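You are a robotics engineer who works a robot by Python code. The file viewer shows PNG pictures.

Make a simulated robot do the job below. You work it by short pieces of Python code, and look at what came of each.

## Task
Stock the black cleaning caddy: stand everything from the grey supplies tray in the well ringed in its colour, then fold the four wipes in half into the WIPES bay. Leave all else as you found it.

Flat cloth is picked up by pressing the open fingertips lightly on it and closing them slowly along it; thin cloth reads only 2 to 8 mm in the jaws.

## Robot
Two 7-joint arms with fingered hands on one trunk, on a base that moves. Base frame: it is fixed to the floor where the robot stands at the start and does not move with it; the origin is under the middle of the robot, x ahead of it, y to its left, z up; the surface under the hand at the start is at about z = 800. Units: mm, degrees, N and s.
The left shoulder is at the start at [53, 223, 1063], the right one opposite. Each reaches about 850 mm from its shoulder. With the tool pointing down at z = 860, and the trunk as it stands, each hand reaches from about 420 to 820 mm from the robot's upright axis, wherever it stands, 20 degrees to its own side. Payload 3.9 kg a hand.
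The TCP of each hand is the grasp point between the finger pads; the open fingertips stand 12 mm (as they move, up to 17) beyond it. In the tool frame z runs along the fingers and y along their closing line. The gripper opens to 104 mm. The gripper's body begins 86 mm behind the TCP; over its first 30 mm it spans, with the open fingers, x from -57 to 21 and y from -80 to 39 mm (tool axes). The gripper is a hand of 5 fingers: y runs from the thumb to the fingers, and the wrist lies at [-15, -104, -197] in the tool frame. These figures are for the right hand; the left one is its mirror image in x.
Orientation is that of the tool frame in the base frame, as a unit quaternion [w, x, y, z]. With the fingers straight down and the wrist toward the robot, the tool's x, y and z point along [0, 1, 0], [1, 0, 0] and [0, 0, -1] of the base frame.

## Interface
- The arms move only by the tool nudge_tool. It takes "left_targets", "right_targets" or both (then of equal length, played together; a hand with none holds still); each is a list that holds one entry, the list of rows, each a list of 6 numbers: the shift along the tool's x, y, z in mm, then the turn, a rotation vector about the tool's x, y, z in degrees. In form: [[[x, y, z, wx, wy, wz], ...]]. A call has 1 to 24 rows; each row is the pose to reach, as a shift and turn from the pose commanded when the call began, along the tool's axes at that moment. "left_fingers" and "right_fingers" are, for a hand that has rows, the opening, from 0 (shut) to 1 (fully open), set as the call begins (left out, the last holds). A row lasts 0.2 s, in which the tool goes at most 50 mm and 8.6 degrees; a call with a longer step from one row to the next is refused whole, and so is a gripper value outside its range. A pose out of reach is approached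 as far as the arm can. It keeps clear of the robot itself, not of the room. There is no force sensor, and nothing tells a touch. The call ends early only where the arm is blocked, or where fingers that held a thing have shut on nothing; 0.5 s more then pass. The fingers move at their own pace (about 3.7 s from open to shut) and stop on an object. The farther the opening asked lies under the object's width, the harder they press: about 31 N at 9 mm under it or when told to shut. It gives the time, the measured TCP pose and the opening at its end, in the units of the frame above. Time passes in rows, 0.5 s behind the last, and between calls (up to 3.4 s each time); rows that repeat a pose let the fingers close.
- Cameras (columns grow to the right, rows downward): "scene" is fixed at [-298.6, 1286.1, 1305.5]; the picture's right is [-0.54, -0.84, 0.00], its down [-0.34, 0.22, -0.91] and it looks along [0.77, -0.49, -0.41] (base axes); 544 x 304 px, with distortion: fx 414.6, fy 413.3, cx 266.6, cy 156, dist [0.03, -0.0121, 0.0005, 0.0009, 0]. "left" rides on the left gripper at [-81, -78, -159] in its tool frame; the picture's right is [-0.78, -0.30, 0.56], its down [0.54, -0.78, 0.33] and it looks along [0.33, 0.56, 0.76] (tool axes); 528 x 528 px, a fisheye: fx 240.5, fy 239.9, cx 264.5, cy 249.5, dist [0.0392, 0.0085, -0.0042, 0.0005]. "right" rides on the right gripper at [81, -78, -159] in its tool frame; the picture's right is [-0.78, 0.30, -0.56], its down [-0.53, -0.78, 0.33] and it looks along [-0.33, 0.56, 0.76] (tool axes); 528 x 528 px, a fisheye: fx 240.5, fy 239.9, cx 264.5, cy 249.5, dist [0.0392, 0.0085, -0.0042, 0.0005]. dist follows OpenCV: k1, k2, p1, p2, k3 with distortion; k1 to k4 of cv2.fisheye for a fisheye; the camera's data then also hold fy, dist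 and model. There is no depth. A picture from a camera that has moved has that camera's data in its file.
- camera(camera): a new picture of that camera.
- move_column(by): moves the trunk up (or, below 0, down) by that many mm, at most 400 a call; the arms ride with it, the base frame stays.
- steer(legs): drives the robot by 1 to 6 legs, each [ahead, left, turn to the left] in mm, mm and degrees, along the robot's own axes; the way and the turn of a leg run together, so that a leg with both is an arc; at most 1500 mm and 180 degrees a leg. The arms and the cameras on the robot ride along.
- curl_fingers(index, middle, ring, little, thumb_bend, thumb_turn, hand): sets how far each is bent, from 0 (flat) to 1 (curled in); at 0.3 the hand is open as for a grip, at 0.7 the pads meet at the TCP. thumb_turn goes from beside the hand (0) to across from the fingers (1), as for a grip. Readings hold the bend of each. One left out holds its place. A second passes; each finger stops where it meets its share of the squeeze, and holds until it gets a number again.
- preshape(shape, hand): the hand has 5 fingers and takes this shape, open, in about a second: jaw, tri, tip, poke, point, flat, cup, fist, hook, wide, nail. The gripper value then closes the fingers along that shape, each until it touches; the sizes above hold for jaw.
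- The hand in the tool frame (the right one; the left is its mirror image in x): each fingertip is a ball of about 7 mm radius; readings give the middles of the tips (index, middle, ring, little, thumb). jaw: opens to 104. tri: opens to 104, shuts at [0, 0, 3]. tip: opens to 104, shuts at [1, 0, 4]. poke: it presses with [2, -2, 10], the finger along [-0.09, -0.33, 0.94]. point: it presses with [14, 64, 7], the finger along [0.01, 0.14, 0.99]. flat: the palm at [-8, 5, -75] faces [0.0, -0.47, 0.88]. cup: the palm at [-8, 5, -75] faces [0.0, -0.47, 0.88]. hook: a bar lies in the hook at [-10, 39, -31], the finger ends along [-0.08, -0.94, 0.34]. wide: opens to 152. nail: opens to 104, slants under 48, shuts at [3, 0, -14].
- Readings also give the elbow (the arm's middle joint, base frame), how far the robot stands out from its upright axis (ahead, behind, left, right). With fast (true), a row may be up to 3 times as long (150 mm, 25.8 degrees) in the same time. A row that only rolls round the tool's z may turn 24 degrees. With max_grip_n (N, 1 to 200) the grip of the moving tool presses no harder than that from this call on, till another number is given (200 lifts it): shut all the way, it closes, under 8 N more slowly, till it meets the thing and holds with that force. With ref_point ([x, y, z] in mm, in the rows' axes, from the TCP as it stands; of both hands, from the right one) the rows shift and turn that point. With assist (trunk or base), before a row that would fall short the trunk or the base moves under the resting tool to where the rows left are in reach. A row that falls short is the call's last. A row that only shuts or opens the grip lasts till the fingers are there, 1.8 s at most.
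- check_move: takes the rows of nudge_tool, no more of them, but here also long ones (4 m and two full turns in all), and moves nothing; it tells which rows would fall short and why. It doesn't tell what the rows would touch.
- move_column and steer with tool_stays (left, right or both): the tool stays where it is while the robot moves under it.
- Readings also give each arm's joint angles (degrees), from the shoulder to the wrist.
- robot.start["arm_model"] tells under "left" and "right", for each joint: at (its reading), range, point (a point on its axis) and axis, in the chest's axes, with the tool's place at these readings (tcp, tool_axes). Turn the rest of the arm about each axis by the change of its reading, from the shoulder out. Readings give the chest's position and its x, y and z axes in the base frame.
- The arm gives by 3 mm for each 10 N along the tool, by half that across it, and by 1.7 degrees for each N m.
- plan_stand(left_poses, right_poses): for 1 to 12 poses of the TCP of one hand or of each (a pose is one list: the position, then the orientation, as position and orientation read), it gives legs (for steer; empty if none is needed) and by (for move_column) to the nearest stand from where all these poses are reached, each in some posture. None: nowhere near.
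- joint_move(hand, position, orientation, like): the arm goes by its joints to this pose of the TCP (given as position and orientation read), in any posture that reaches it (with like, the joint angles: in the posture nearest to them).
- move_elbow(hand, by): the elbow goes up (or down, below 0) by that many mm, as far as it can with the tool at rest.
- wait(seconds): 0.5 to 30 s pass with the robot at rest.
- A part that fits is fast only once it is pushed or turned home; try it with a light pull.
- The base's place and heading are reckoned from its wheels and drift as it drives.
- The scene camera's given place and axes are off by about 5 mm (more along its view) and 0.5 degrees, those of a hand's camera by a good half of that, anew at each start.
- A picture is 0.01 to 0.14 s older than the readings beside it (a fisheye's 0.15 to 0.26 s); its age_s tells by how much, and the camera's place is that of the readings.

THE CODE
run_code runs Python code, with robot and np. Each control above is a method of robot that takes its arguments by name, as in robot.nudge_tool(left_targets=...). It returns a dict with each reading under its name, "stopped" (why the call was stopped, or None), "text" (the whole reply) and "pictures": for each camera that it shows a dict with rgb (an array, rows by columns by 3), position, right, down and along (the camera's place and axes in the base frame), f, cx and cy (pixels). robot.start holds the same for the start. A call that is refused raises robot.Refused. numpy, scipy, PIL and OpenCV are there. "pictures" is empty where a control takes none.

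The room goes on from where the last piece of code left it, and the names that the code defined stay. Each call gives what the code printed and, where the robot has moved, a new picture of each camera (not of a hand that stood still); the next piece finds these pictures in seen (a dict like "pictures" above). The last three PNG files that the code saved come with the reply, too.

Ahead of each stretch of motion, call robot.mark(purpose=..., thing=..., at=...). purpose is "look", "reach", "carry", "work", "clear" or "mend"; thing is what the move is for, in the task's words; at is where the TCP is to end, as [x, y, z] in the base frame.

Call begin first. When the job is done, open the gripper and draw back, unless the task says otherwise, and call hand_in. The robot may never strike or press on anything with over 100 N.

Request:
begin()

```text
The code runs in /workdir/runs/start0.
t: 0.0
left_position: [172.9, 582.0, 1016.1]
left_orientation: [-0.001, 0.708, 0.707, -0.001]
left_opening: 103.7
left_shape: jaw
left_bend: [0.3, 0.3, 0.3, 0.3, 0.3, 0.97]
left_fingertips: [[-5.7, 58.3, 3.0], [11.1, 58.6, 3.8], [28.4, 60.1, 0.0], [42.8, 57.0, -19.3], [-0.6, -59.1, 1.5]]
left_joint angles: [154.7, 19.6, 76.6, 108.3, 70.8, 90.5, 49.7]
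left_elbow: [218.0, 351.0, 1317.0]
right_position: [430.4, 74.9, 958.3]
right_orientation: [-0.001, 0.708, 0.706, -0.001]
right_opening: 103.7
right_shape: jaw
right_bend: [0.3, 0.3, 0.3, 0.3, 0.3, 0.97]
right_fingertips: [[6.1, 58.4, 2.7], [-11.1, 58.8, 5.3], [-28.3, 58.6, -0.2], [-42.9, 57.5, -19.1], [0.1, -59.4, 1.6]]
right_joint angles: [120.6, 6.9, -92.7, 108.2, -105.5, 90.3, -78.1]
right_elbow: [357.0, -242.0, 1185.0]
trunk travel left (down, up): [-186.0, 205.0]
robot x, y, heading: [0.4, 0.2, -0.0]
stands out: [510.0, 420.0, 650.0, 300.0]
chest position: [14.5, 2.2, 1068.8]
chest axes: [[0.9885, -0.0003, -0.151], [0.0, 1.0, -0.002], [0.151, 0.002, 0.9885]]
at 0 s; pictures: scene, right, left
```

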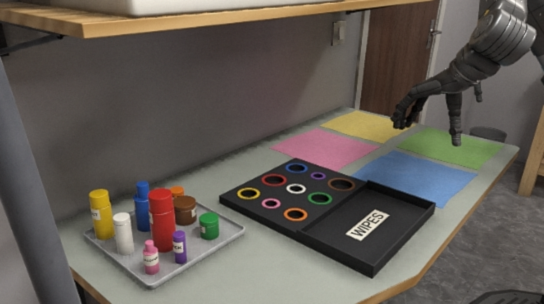

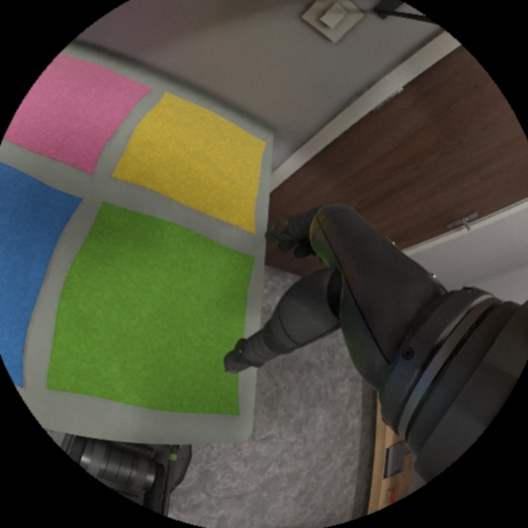

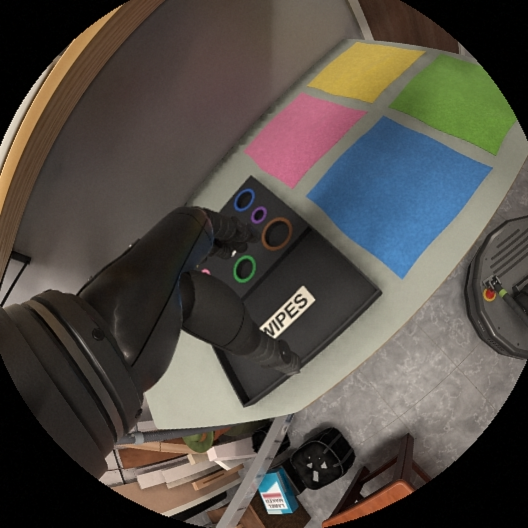

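```python
import json, cv2, os
from PIL import Image
print(robot.start.keys())
for k,v in robot.start.items():
    if k not in ('pictures','text'): print(k, v)
for n,p in robot.start['pictures'].items():
    print(n, {k:v for k,v in p.items() if k!='rgb'})
def save(name, rgb, s=3, crop=None):
    im=rgb
    if crop is not None:
        x0,y0,x1,y1=crop; im=im[y0:y1,x0:x1]
    im=cv2.resize(np.ascontiguousarray(im),None,fx=s,fy=s,interpolation=cv2.INTER_CUBIC)
    Image.fromarray(im).save(name)
P0=robot.start['pictures']
save('scene0.png',P0['scene']['rgb'],3)
print(os.getcwd())
```

```text
dict_keys(['stopped', 'text', 't', 'left_position', 'left_orientation', 'left_opening', 'left_shape', 'left_bend', 'left_fingertips', 'left_joint angles', 'left_elbow', 'right_position', 'right_orientation', 'right_opening', 'right_shape', 'right_bend', 'right_fingertips', 'right_joint angles', 'right_elbow', 'trunk travel left (down, up)', 'robot x, y, heading', 'stands out', 'chest position', 'chest axes', 'pictures', 'arm_model'])
stopped None
t 0.0
left_position [172.9, 582.0, 1016.1]
left_orientation [-0.001, 0.708, 0.707, -0.001]
left_opening 103.7
left_shape jaw
left_bend [0.3, 0.3, 0.3, 0.3, 0.3, 0.97]
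left_fingertips [[-5.7, 58.3, 3.0], [11.1, 58.6, 3.8], [28.4, 60.1, 0.0], [42.8, 57.0, -19.3], [-0.6, -59.1, 1.5]]
left_joint angles [154.7, 19.6, 76.6, 108.3, 70.8, 90.5, 49.7]
left_elbow [218.0, 351.0, 1317.0]
right_position [430.4, 74.9, 958.3]
right_orientation [-0.001, 0.708, 0.706, -0.001]
right_opening 103.7
right_shape jaw
right_bend [0.3, 0.3, 0.3, 0.3, 0.3, 0.97]
right_fingertips [[6.1, 58.4, 2.7], [-11.1, 58.8, 5.3], [-28.3, 58.6, -0.2], [-42.9, 57.5, -19.1], [0.1, -59.4, 1.6]]
right_joint angles [120.6, 6.9, -92.7, 108.2, -105.5, 90.3, -78.1]
right_elbow [357.0, -242.0, 1185.0]
trunk travel left (down, up) [-186.0, 205.0]
robot x, y, heading [0.4, 0.2, -0.0]
stands out [510.0, 420.0, 650.0, 300.0]
chest position [14.5, 2.2, 1068.8]
chest axes [[0.9885, -0.0003, -0.151], [0.0, 1.0, -0.002], [0.151, 0.002, 0.9885]]
arm_model {'left': {'at': [154.73, 19.64, 76.61, 108.33, 70.83, 90.46, 49.66], 'range': [[-66.0, 170.0], [-23.0, 147.0], [-147.0, 147.0], [2.0, 144.0], [-164.0, 164.0], [-115.0, 115.0], [-172.0, 172.0]], 'point': [[38.9, 151.4, 0.8], [38.9, 220.9, 1.0], [78.3, 253.8, 84.8], [163.3, 348.8, 276.4], [124.4, 434.9, 247.5], [30.4, 592.2, 154.2], [69.7, 592.3, 115.7]], 'axis': [[0.0003, -1.0, -0.002], [-0.9047, -0.0011, 0.426], [-0.4011, -0.3345, -0.8528], [-0.8469, -0.2193, 0.4844], [0.4575, -0.7648, 0.4536], [-0.5341, -0.6442, -0.5475], [-0.7146, -0.0022, 0.6995]], 'slides': [False, False, False, False, False, False, False], 'tcp': [163.1, 577.8, -25.2], 'tool_axes': [[0.0013, 1.0, 0.0044], [0.9887, -0.002, 0.1497], [0.1497, 0.0042, -0.9887]]}, 'right': {'at': [120.56, 6.88, -92.74, 108.23, -105.5, 90.34, -78.15], 'range': [[-66.0, 170.0], [-23.0, 147.0], [-147.0, 147.0], [2.0, 144.0], [-164.0, 164.0], [-115.0, 115.0], [-172.0, 172.0]], 'point': [[39.0,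 -155.7, 0.2], [39.0, -225.2, 0.1], [123.0, -237.1, 49.7], [321.5, -244.9, 166.0], [324.3, -146.1, 162.5], [294.1, 55.3, 134.2], [333.4, 55.4, 95.7]], 'axis': [[0.0003, -1.0, -0.002], [0.5092, 0.0019, -0.8606], [0.8545, -0.1205, 0.5053], [-0.5037, 0.0456, 0.8627], [-0.1467, 0.9796, -0.1375], [-0.6858, -0.2009, -0.6995], [0.7137, 0.0025, -0.7004]], 'slides': [False, False, False, False, False, False, False], 'tcp': [426.7, 71.0, -45.3], 'tool_axes': [[0.0014, 1.0, 0.005], [0.9889, -0.0022, 0.1485], [0.1485, 0.0048, -0.9889]]}}
scene {'position': array([-298.6, 1286.1, 1305.5]), 'right': array([-0.5399, -0.8417,  0.    ]), 'down': array([-0.3409,  0.2187, -0.9143]), 'along': array([ 0.7696, -0.4936, -0.405 ]), 'f': 414.6, 'cx': 266.6, 'cy': 156.0, 'fy': 413.3, 'dist': array([ 0.03  , -0.0121,  0.0005,  0.0009,  0.    ]), 'model': 'radial', 'age_s': 0.081}
right {'position': array([ 351.8,  156. , 1118.2]), 'right': array([ 0.2965, -0.7774,  0.5546]), 'down': array([-0.7784, -0.5332, -0.3312]), 'along': array([ 0.5532, -0.3336, -0.7633]), 'f': 240.5, 'cx': 264.5, 'cy': 249.5, 'fy': 239.9, 'dist': array([ 0.0392,  0.0085, -0.0042,  0.0005]), 'model': 'fisheye', 'age_s': 0.213}
left {'position': array([  95.1,  501.7, 1175.2]), 'right': array([-0.2978, -0.775 , -0.5575]), 'down': array([-0.7766,  0.5363, -0.3306]), 'along': array([ 0.5551,  0.3344, -0.7615]), 'f': 240.5, 'cx': 264.5, 'cy': 249.5, 'fy': 239.9, 'dist': array([ 0.0392,  0.0085, -0.0042,  0.0005]), 'model': 'fisheye', 'age_s': 0.194}
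/workdir/runs/start0
at 0 s; pictures: scene0.png
```

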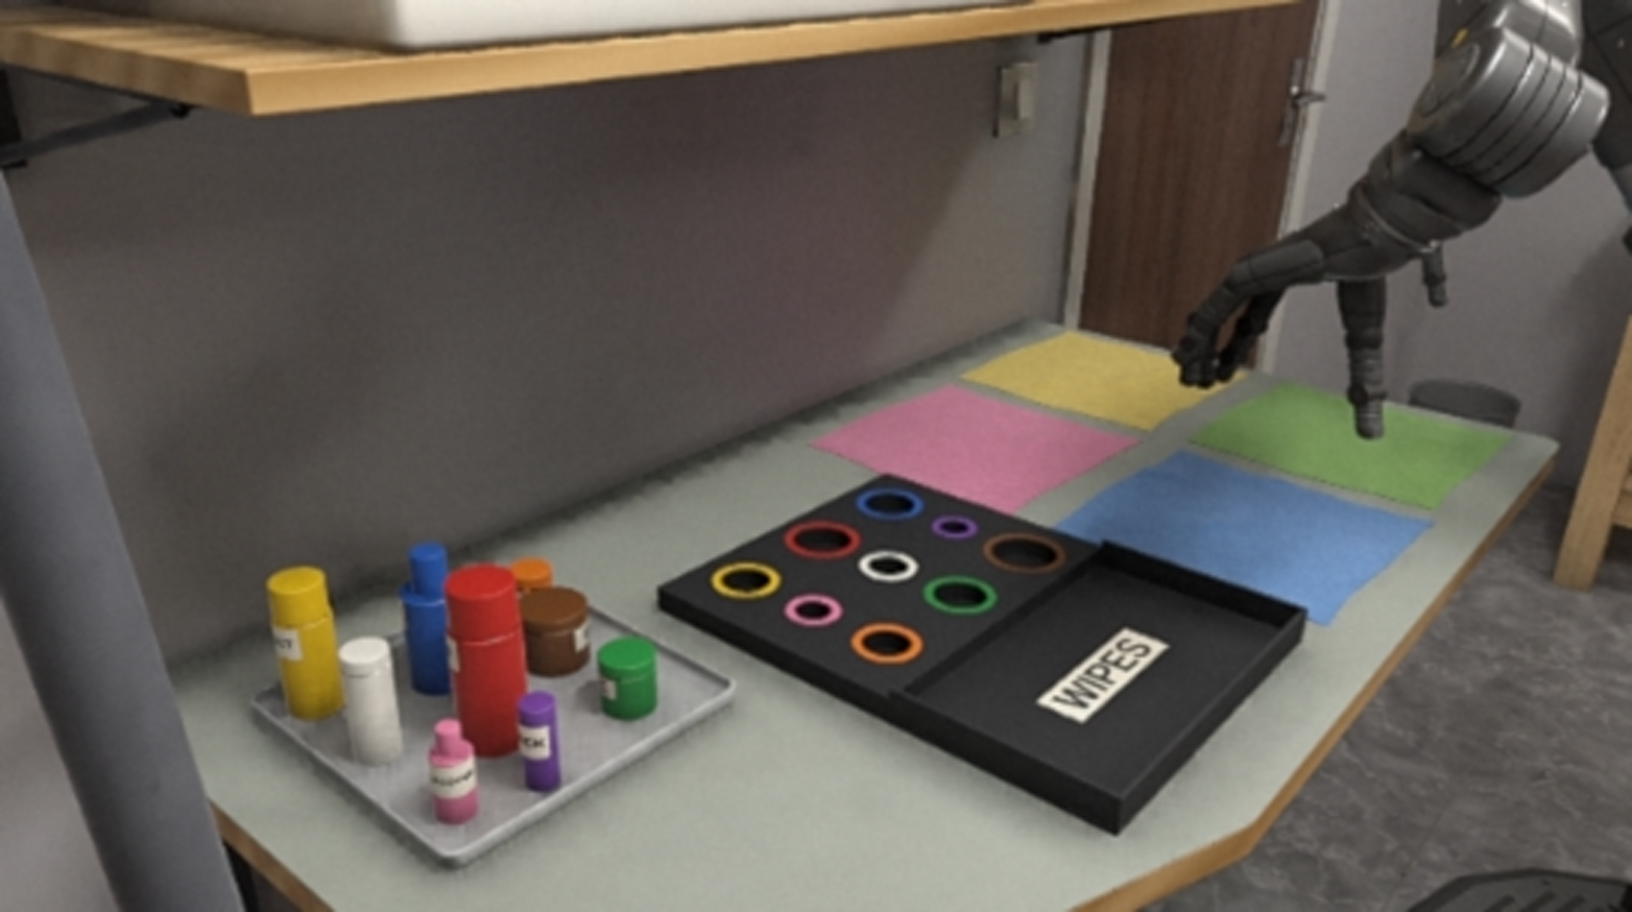

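```python
from scipy.spatial.transform import Rotation as Rot
def avg_pic(cam,n=6):
    ps=[robot.camera(camera=cam)['pictures'][cam] for i in range(n)]
    p=dict(ps[-1]); p['rgb']=np.clip(np.mean([q['rgb'].astype(float) for q in ps],0)+.5,0,255).astype(np.uint8)
    return p
def camR(p): return np.array([p['right'],p['down'],p['along']])
def ray(p,uv):
    uv=np.array(uv,float).reshape(-1,1,2)
    K=np.array([[p['f'],0,p['cx']],[0,p['fy'],p['cy']],[0,0,1]])
    if p['model']=='fisheye':
        x=(uv[:,0,0]-p['cx'])/p['f']; y=(uv[:,0,1]-p['cy'])/p['fy']
        td=np.hypot(x,y); k=p['dist']; th=td.copy()
        for i in range(20):
            th=td/(1+k[0]*th**2+k[1]*th**4+k[2]*th**6+k[3]*th**8)
        s=np.sin(th)/np.maximum(td,1e-9)
        d=np.c_[x*s,y*s,np.cos(th)]
    else:
        n=cv2.undistortPoints(uv,K,np.array(p['dist'])).reshape(-1,2)
        d=np.c_[n,np.ones(len(n))]; d/=np.linalg.norm(d,axis=1)[:,None]
    return d@camR(p)
def proj(p,X):
    X=np.array(X,float).reshape(-1,3); c=(X-p['position'])@camR(p).T
    k=p['dist']
    if p['model']=='fisheye':
        r=np.hypot(c[:,0],c[:,1]); th=np.arctan2(r,c[:,2])
        td=th*(1+k[0]*th**2+k[1]*th**4+k[2]*th**6+k[3]*th**8)
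        s=td/np.maximum(r,1e-9)
        return np.c_[p['cx']+p['f']*c[:,0]*s,p['cy']+p['fy']*c[:,1]*s]
    x=c[:,0]/c[:,2]; y=c[:,1]/c[:,2]; r2=x*x+y*y
    f=1+k[0]*r2+k[1]*r2*r2+k[4]*r2**3
    xd=x*f+2*k[2]*x*y+k[3]*(r2+2*x*x); yd=y*f+k[2]*(r2+2*y*y)+2*k[3]*x*y
    return np.c_[p['cx']+p['f']*xd,p['cy']+p['fy']*yd]
def onz(p,uv,z):
    d=ray(p,uv); t=(z-p['position'][2])/d[:,2]
    return p['position']+d*t[:,None]
def tri(obs):
    A=np.zeros((3,3)); b=np.zeros(3)
    for p,uv in obs:
        d=ray(p,uv)[0]; M=np.eye(3)-np.outer(d,d); A+=M; b+=M@p['position']
    X=np.linalg.solve(A,b)
    res=[np.linalg.norm(np.cross(X-p['position'],ray(p,uv)[0])) for p,uv in obs]
    return X,res
def ortho(p,z,xr,yr,res=1.0):
    # picture: up = +x, left = +y
    xs=np.arange(xr[1],xr[0],-res); ys=np.arange(yr[1],yr[0],-res)
    XX,YY=np.meshgrid(xs,ys,indexing='ij')
    uv=proj(p,np.c_[XX.ravel(),YY.ravel(),np.full(XX.size,z)]).astype(np.float32)
    return cv2.remap(p['rgb'],uv[:,0].reshape(XX.shape),uv[:,1].reshape(XX.shape),cv2.INTER_CUBIC)
def grid(im,xr,yr,res,step=100):
    im=im.copy()
    for x in range(int(np.ceil(xr[0]/step))*step,int(xr[1])+1,step):
        r=int(round((xr[1]-x)/res)); cv2.line(im,(0,r),(im.shape[1],r),(255,255,255),1); cv2.putText(im,str(x),(2,r-2),0,0.45,(255,255,0),1)
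    for y in range(int(np.ceil(yr[0]/step))*step,int(yr[1])+1,step):
        c=int(round((yr[1]-y)/res)); cv2.line(im,(c,0),(c,im.shape[0]),(255,255,255),1); cv2.putText(im,str(y),(c+2,12),0,0.45,(255,255,0),1)
    return im
S0=avg_pic('scene',10); L0=avg_pic('left'); R0=avg_pic('right')
xr=(100,1000); yr=(-200,1300)
for n,p in (('s',S0),('l',L0),('r',R0)):
    Image.fromarray(grid(ortho(p,800,xr,yr,1.0),xr,yr,1.0)).save(f'o_{n}.png')
print(robot.camera(camera='scene')['t'])
```

```text
Traceback (most recent call last):
  File "code2", line 61, in <module>
    print(robot.camera(camera='scene')['t'])
          ~~~~~~~~~~~~~~~~~~~~~~~~~~~~^^^^^
KeyError: 't'
at 0 s; pictures: o_s.png, o_l.png, o_r.png
```

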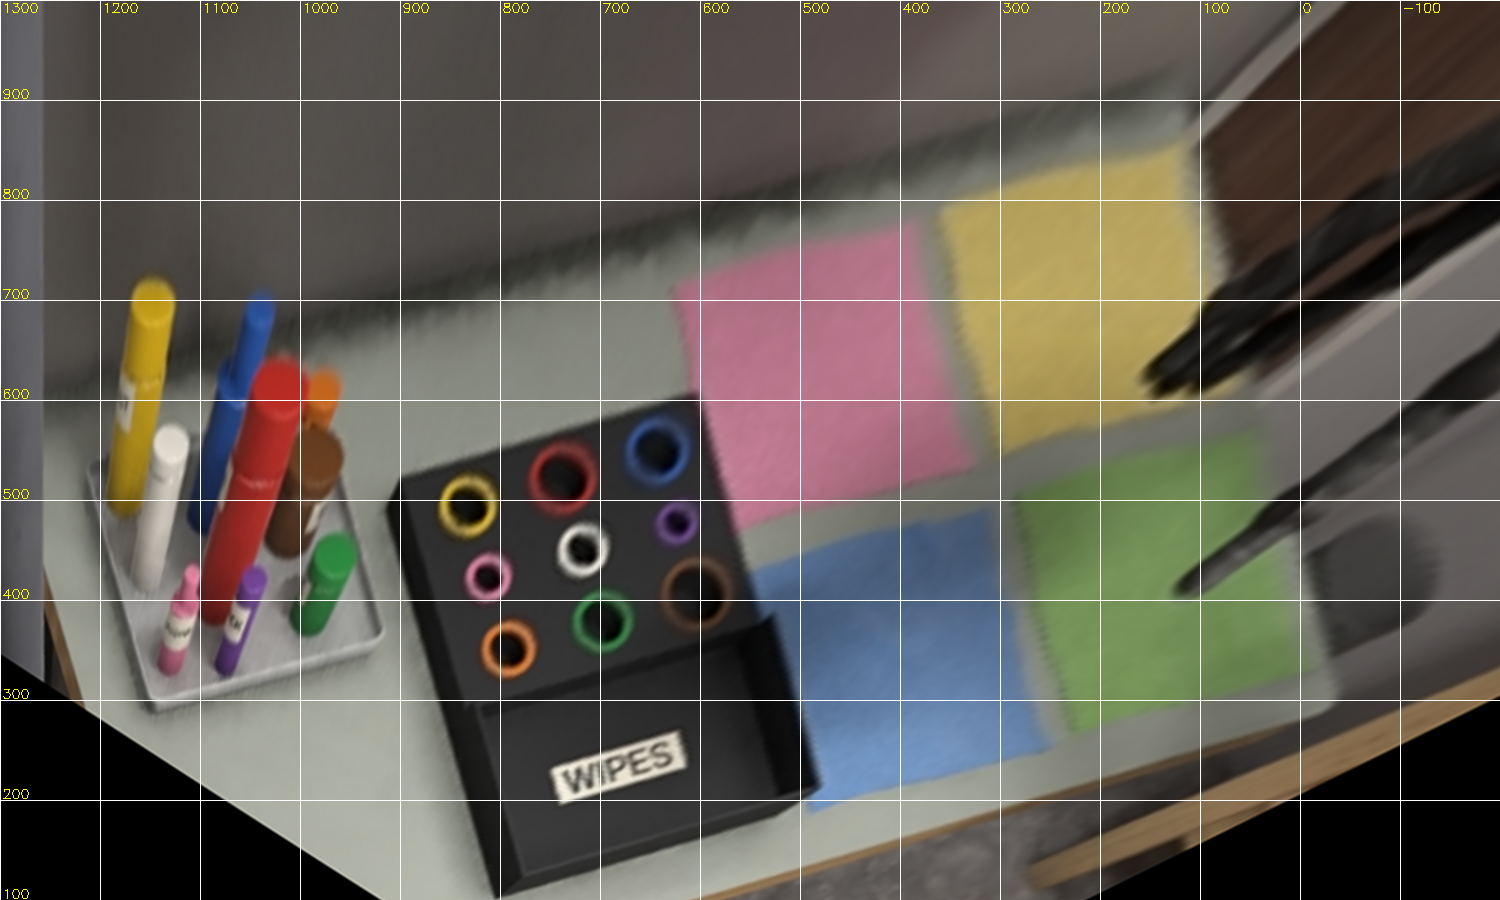

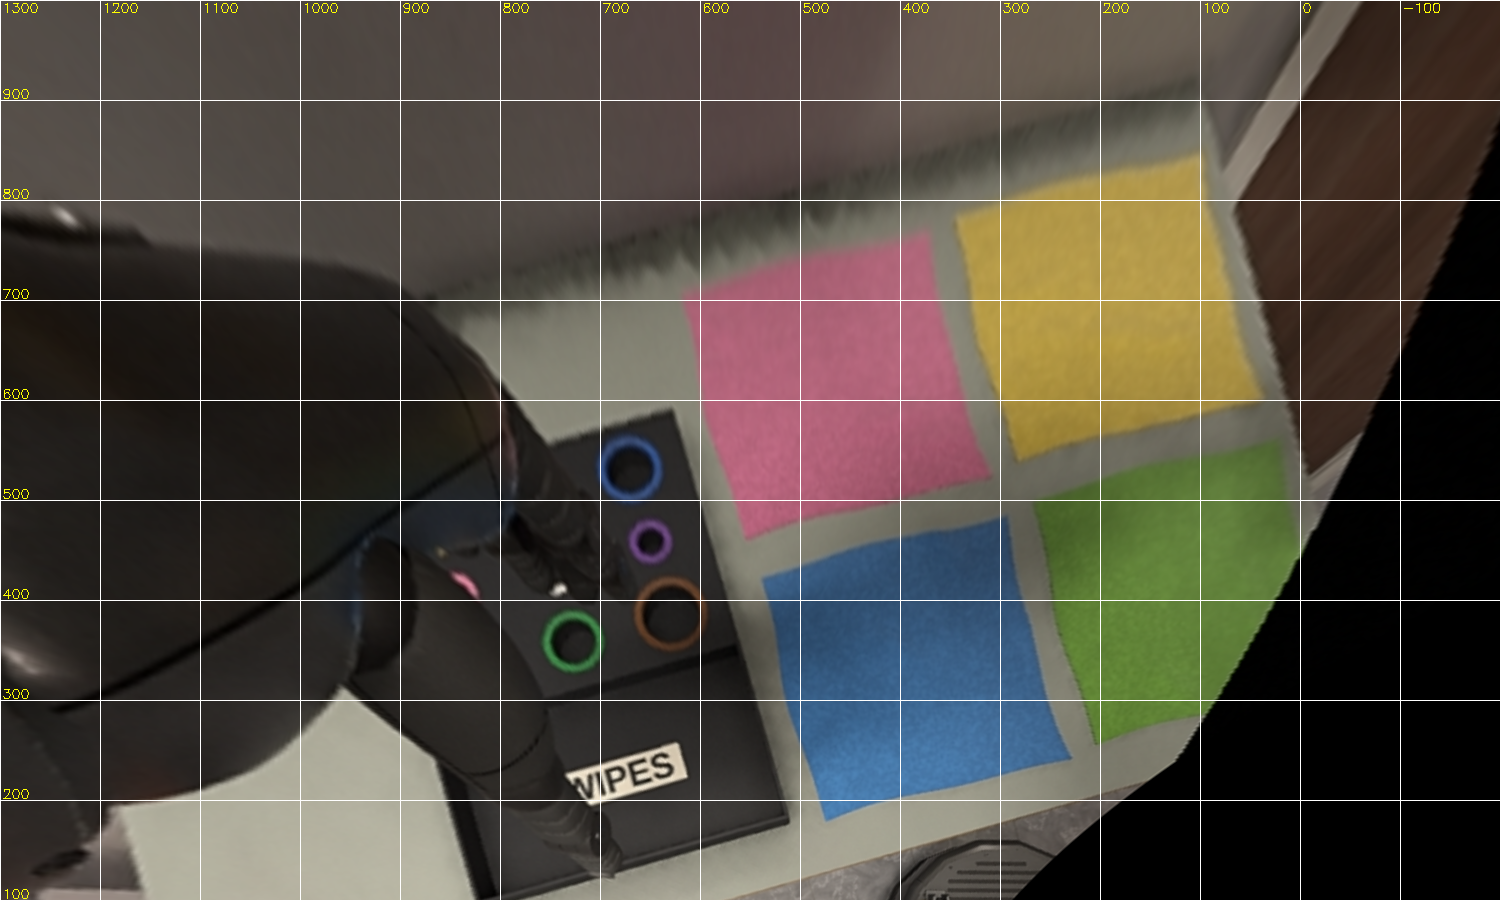

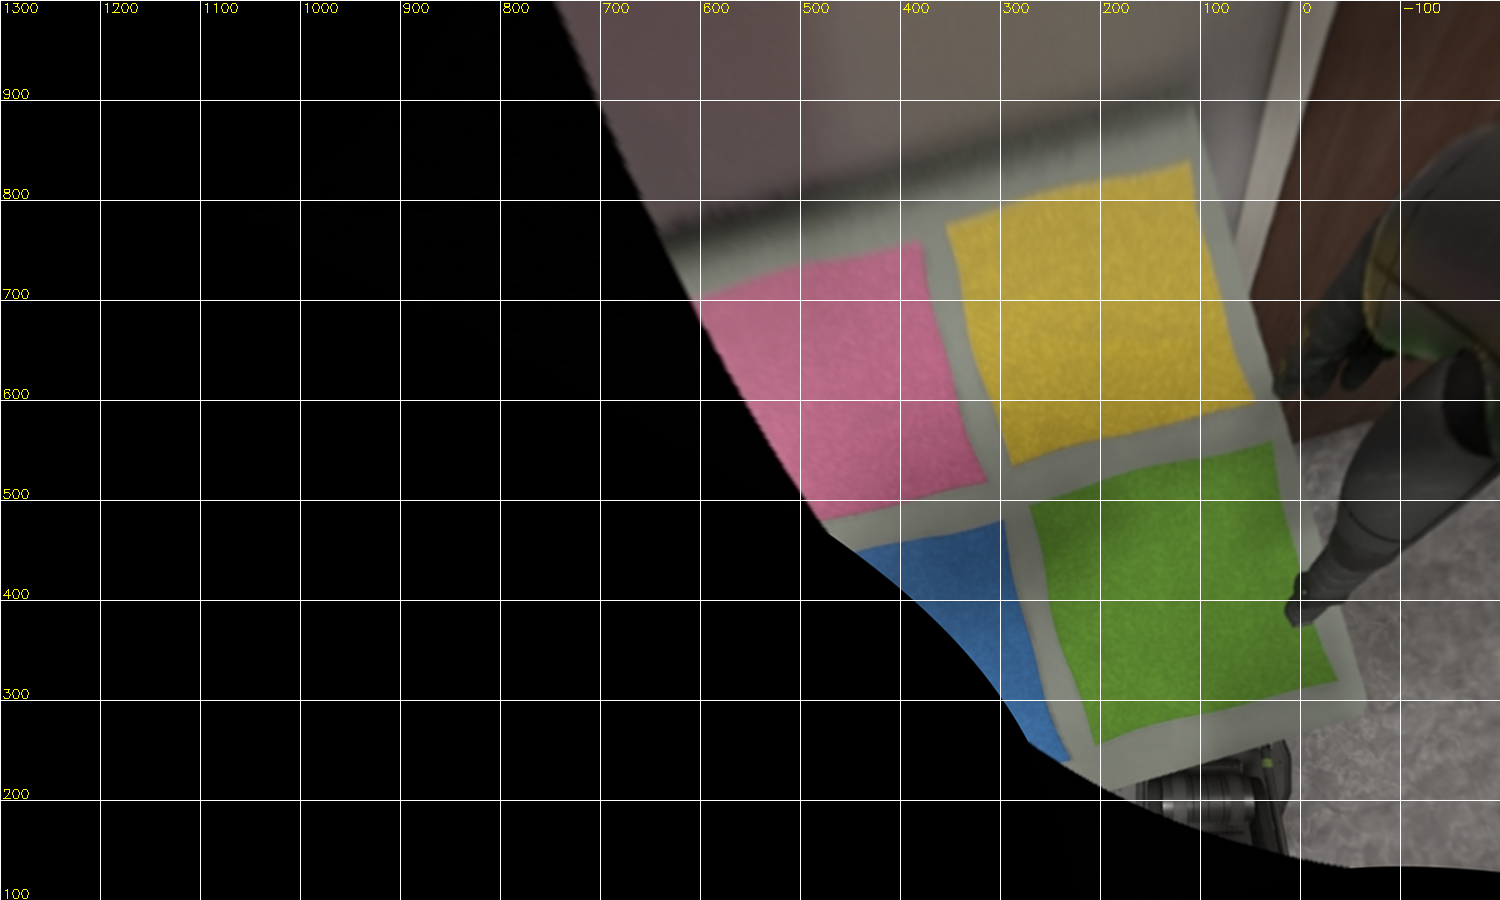

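```python
save('l0.png',L0['rgb'],2.5); save('r0.png',R0['rgb'],2.5)
xr=(-900,1000); yr=(-700,1900)
Image.fromarray(grid(ortho(L0,0,xr,yr,2.0),xr,yr,2.0,200)).save('floor_l.png')
```

```text
at 0 s; pictures: l0.png, r0.png, floor_l.png
```

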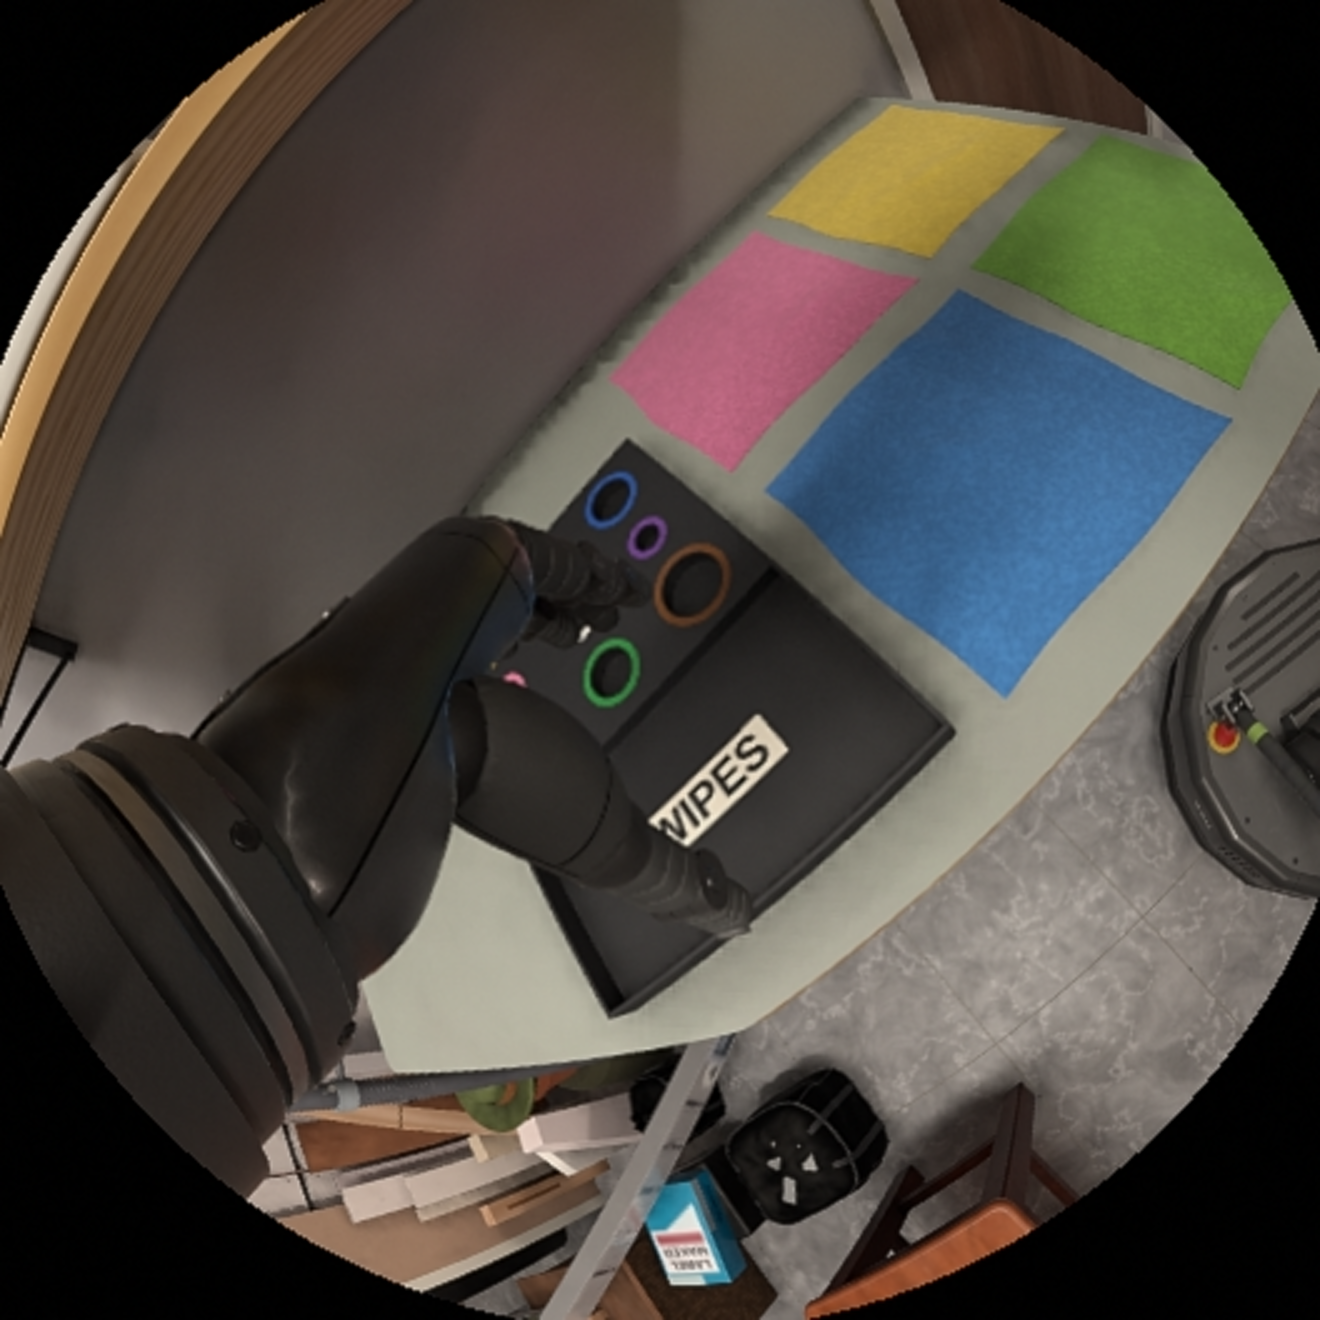

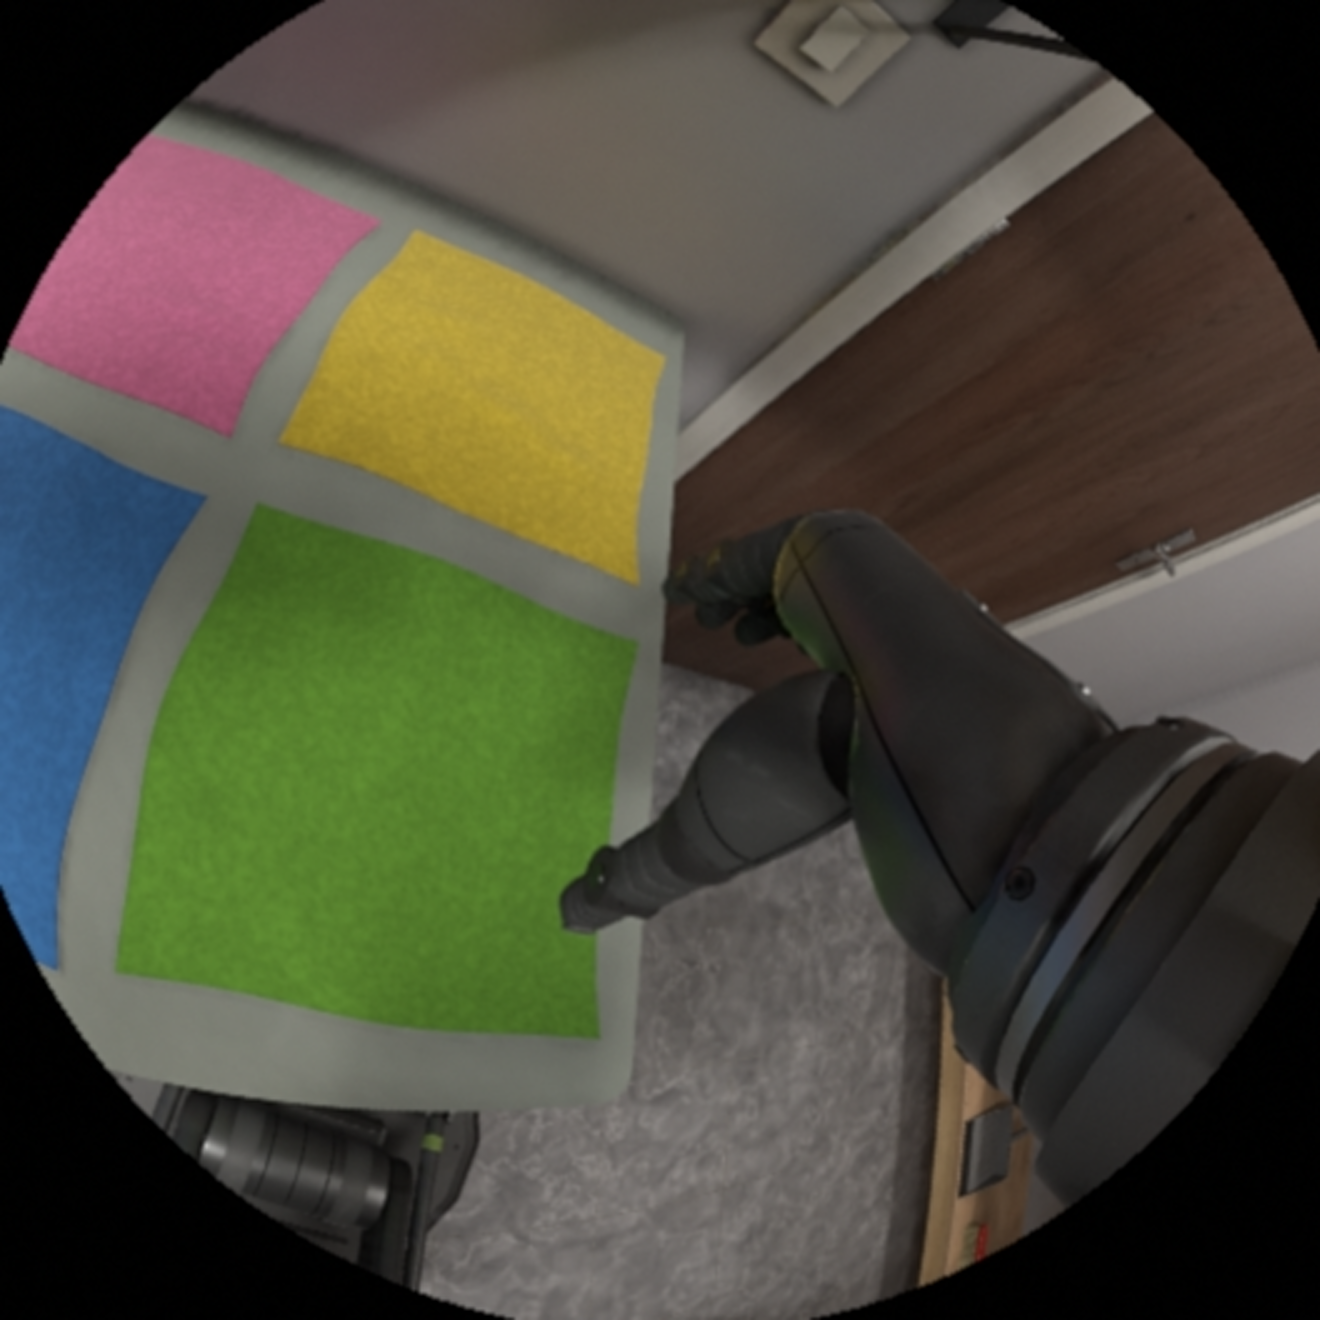

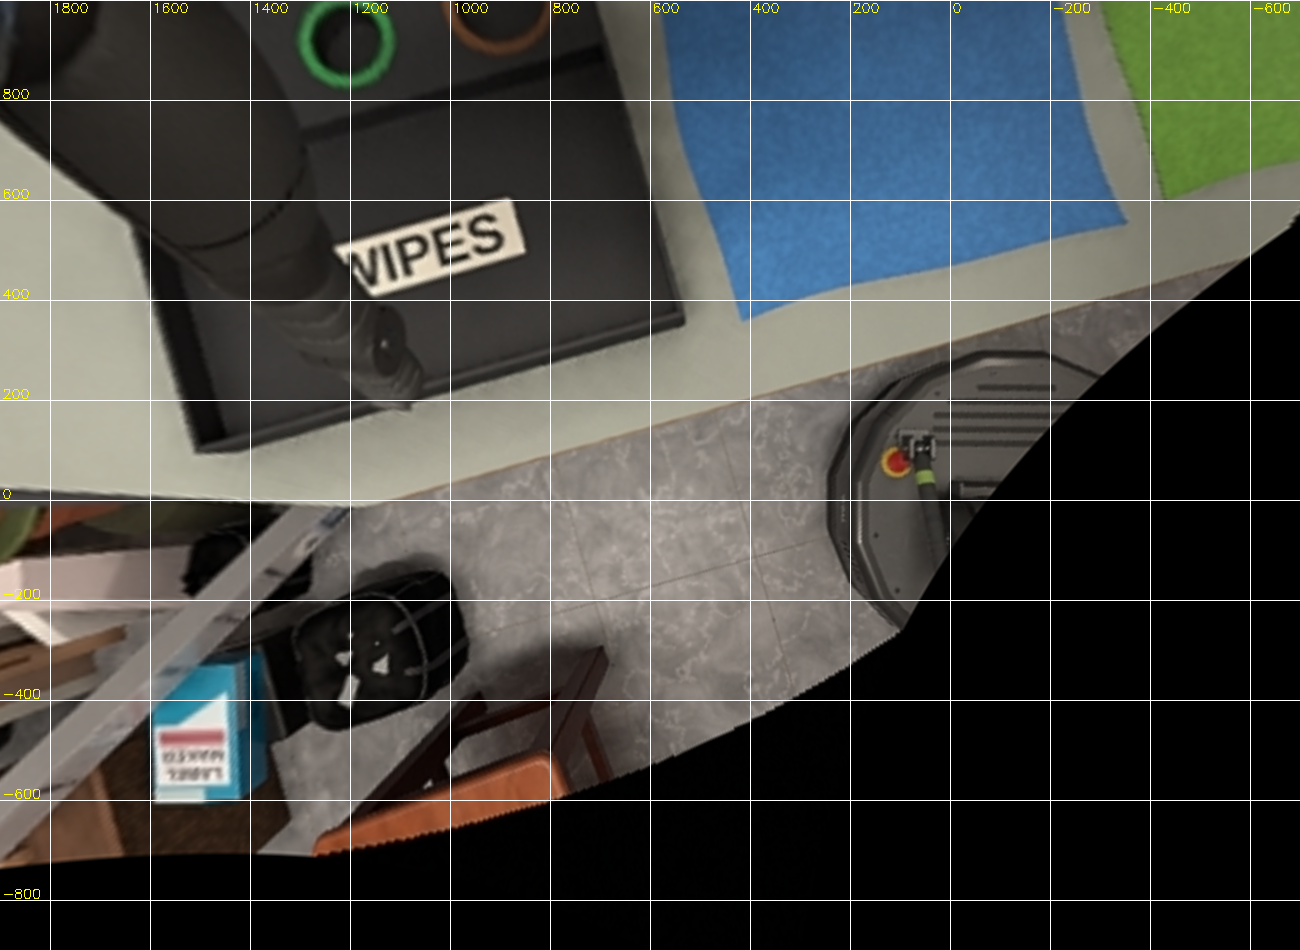

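```python
def up(uv,s): return (np.array(uv,float)+0.5)/s-0.5
def plane(p,uvs):
    d=ray(p,uvs); n=np.linalg.svd(d)[2][-1]; return n, n@p['position']
# shelf front bottom edge
n1,c1=plane(S0,up([(252,113),(500,88),(800,57),(1040,33),(1280,5)],3))
n2,c2=plane(L0,up([(2,538),(60,385),(130,245),(220,115),(308,5)],2.5))
dv=np.cross(n1,n2); dv/=np.linalg.norm(dv); print('shelf dir',dv)
th=np.radians(15.5); U=np.array([np.cos(th),np.sin(th),0]); V=np.array([-np.sin(th),np.cos(th),0])
for v in (200,600,900):
    X=np.linalg.solve(np.array([n1,n2,V]),[c1,c2,v]); print(v, X, X@U)
d=ray(S0,up([(252,113)],3))[0]
for u in (550,600,650,700): 
    t=(u-S0['position']@U)/(d@U); X=S0['position']+t*d; print(u,X,X@V)
# table edge
E=onz(L0,up([(750,1027),(900,915),(1100,728),(1250,525),(1315,410)],2.5),800); print(E, E@U)
E=onz(R0,up([(130,1078),(300,1102),(600,1103)],2.5),800); print(E,E@U)
E=onz(S0,up([(1250,825),(1400,640),(1555,447)],3),800); print(E,E@U)
# wipes corners triangulation
for nm,s,l,r in [('green nl',(1438,507),(1241,389),(117,971)),('green fl',(1185,441),(972,268),(257,503)),('yellow nl',(1150,430),(932,258),(279,441)),('yellow fl',(960,377),(768,215),(416,229)),('yellow fr',(1068,332),(890,104),(665,357)),('pink nr',(1141,441),(919,279),(232,437)),('pink fr',(950,385),(757,231),(381,223)),('blue nr',(1435,523),(1233,420),(57,970)),('blue fr',(1182,451),(958,289),(208,496))]:
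    X,res=tri([(S0,up(s,3)),(L0,up(l,2.5)),(R0,up(r,2.5))]); X2,res2=tri([(L0,up(l,2.5)),(R0,up(r,2.5))])
    print(nm,X.round(1),np.round(res,1),X2.round(1),np.round(res2,1))
save('tray0.png',S0['rgb'],9,(75,170,255,295))
save('cad0.png',S0['rgb'],7,(210,145,445,285))
```

```text
shelf dir [-2.18018118e-01  9.75944566e-01 -5.51526804e-04]
200 [ 457.06832542  334.30470775 1232.39838081] 529.7840047880737
600 [ 369.74867267  725.18571047 1232.17748574] 550.098532643128
900 [ 304.25893311 1018.34646251 1232.01181443] 565.3344285344162
550 [ 239.33059346 1195.0894046  1235.32756989] 1087.6662254359255
600 [ 293.77207504 1185.87864077 1228.22574094] 1064.2415997837622
650 [ 348.21355662 1176.66787694 1221.12391199] 1040.816974131599
700 [ 402.6550382  1167.45711311 1214.02208304] 1017.3923484794354
[[ 60.88565083 710.79118976 800.        ]
 [ 93.93349112 590.20284506 800.        ]
 [133.24671544 435.60946534 800.        ]
 [178.51748003 278.05301739 800.        ]
 [209.46161803 171.21303176 800.        ]] [248.62195058 248.24202249 244.81215891 246.33131702 247.59828649]
[[210.7742675  179.87625912 800.        ]
 [236.17593355 102.61390484 800.        ]
 [282.17040894 -52.56956066 800.        ]] [251.1783423  255.00869518 257.85939502]
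[[ 65.00659883 729.43578177 800.        ]
 [144.87283949 460.25321444 800.        ]
 [288.8143654  -17.2268409  800.        ]] [257.57557207 262.60120159 273.70664484]
green nl [260.5 206.6 799.3] [11.9  6.6  5.4] [255.3 203.7 800.2] [0.6 0.6]
green fl [503.7 272.9 794.6] [11.7  9.3  6.1] [492.2 269.5 804.2] [0.5 0.5]
yellow nl [542.1 288.2 797.5] [9.4 8.1 4.9] [531.2 285.1 806. ] [0.7 0.7]
yellow fl [785.5 353.5 797.4] [8.2 9.7 5.6] [762.9 348.6 809.2] [0.4 0.4]
yellow fr [859.2 105.7 792.9] [ 8.1 10.6  6.5] [822.6 113.2 812. ] [1.3 1.3]
pink nr [529.1 314.2 795. ] [10.1  8.   6.2] [518.  310.3 803.9] [0.5 0.5]
pink fr [770.7 379.5 795.9] [ 9.4 10.2  6.8] [747.3 373.2 808. ] [0.6 0.6]
blue nr [245.5 232.6 797.5] [12.7  6.6  6.4] [240.4 229.6 801.1] [0.1 0.1]
blue fr [488.6 298.5 795.4] [8.9 7.  5.3] [480.  295.3 803.4] [0.3 0.3]
at 0 s; pictures: tray0.png, cad0.png
```

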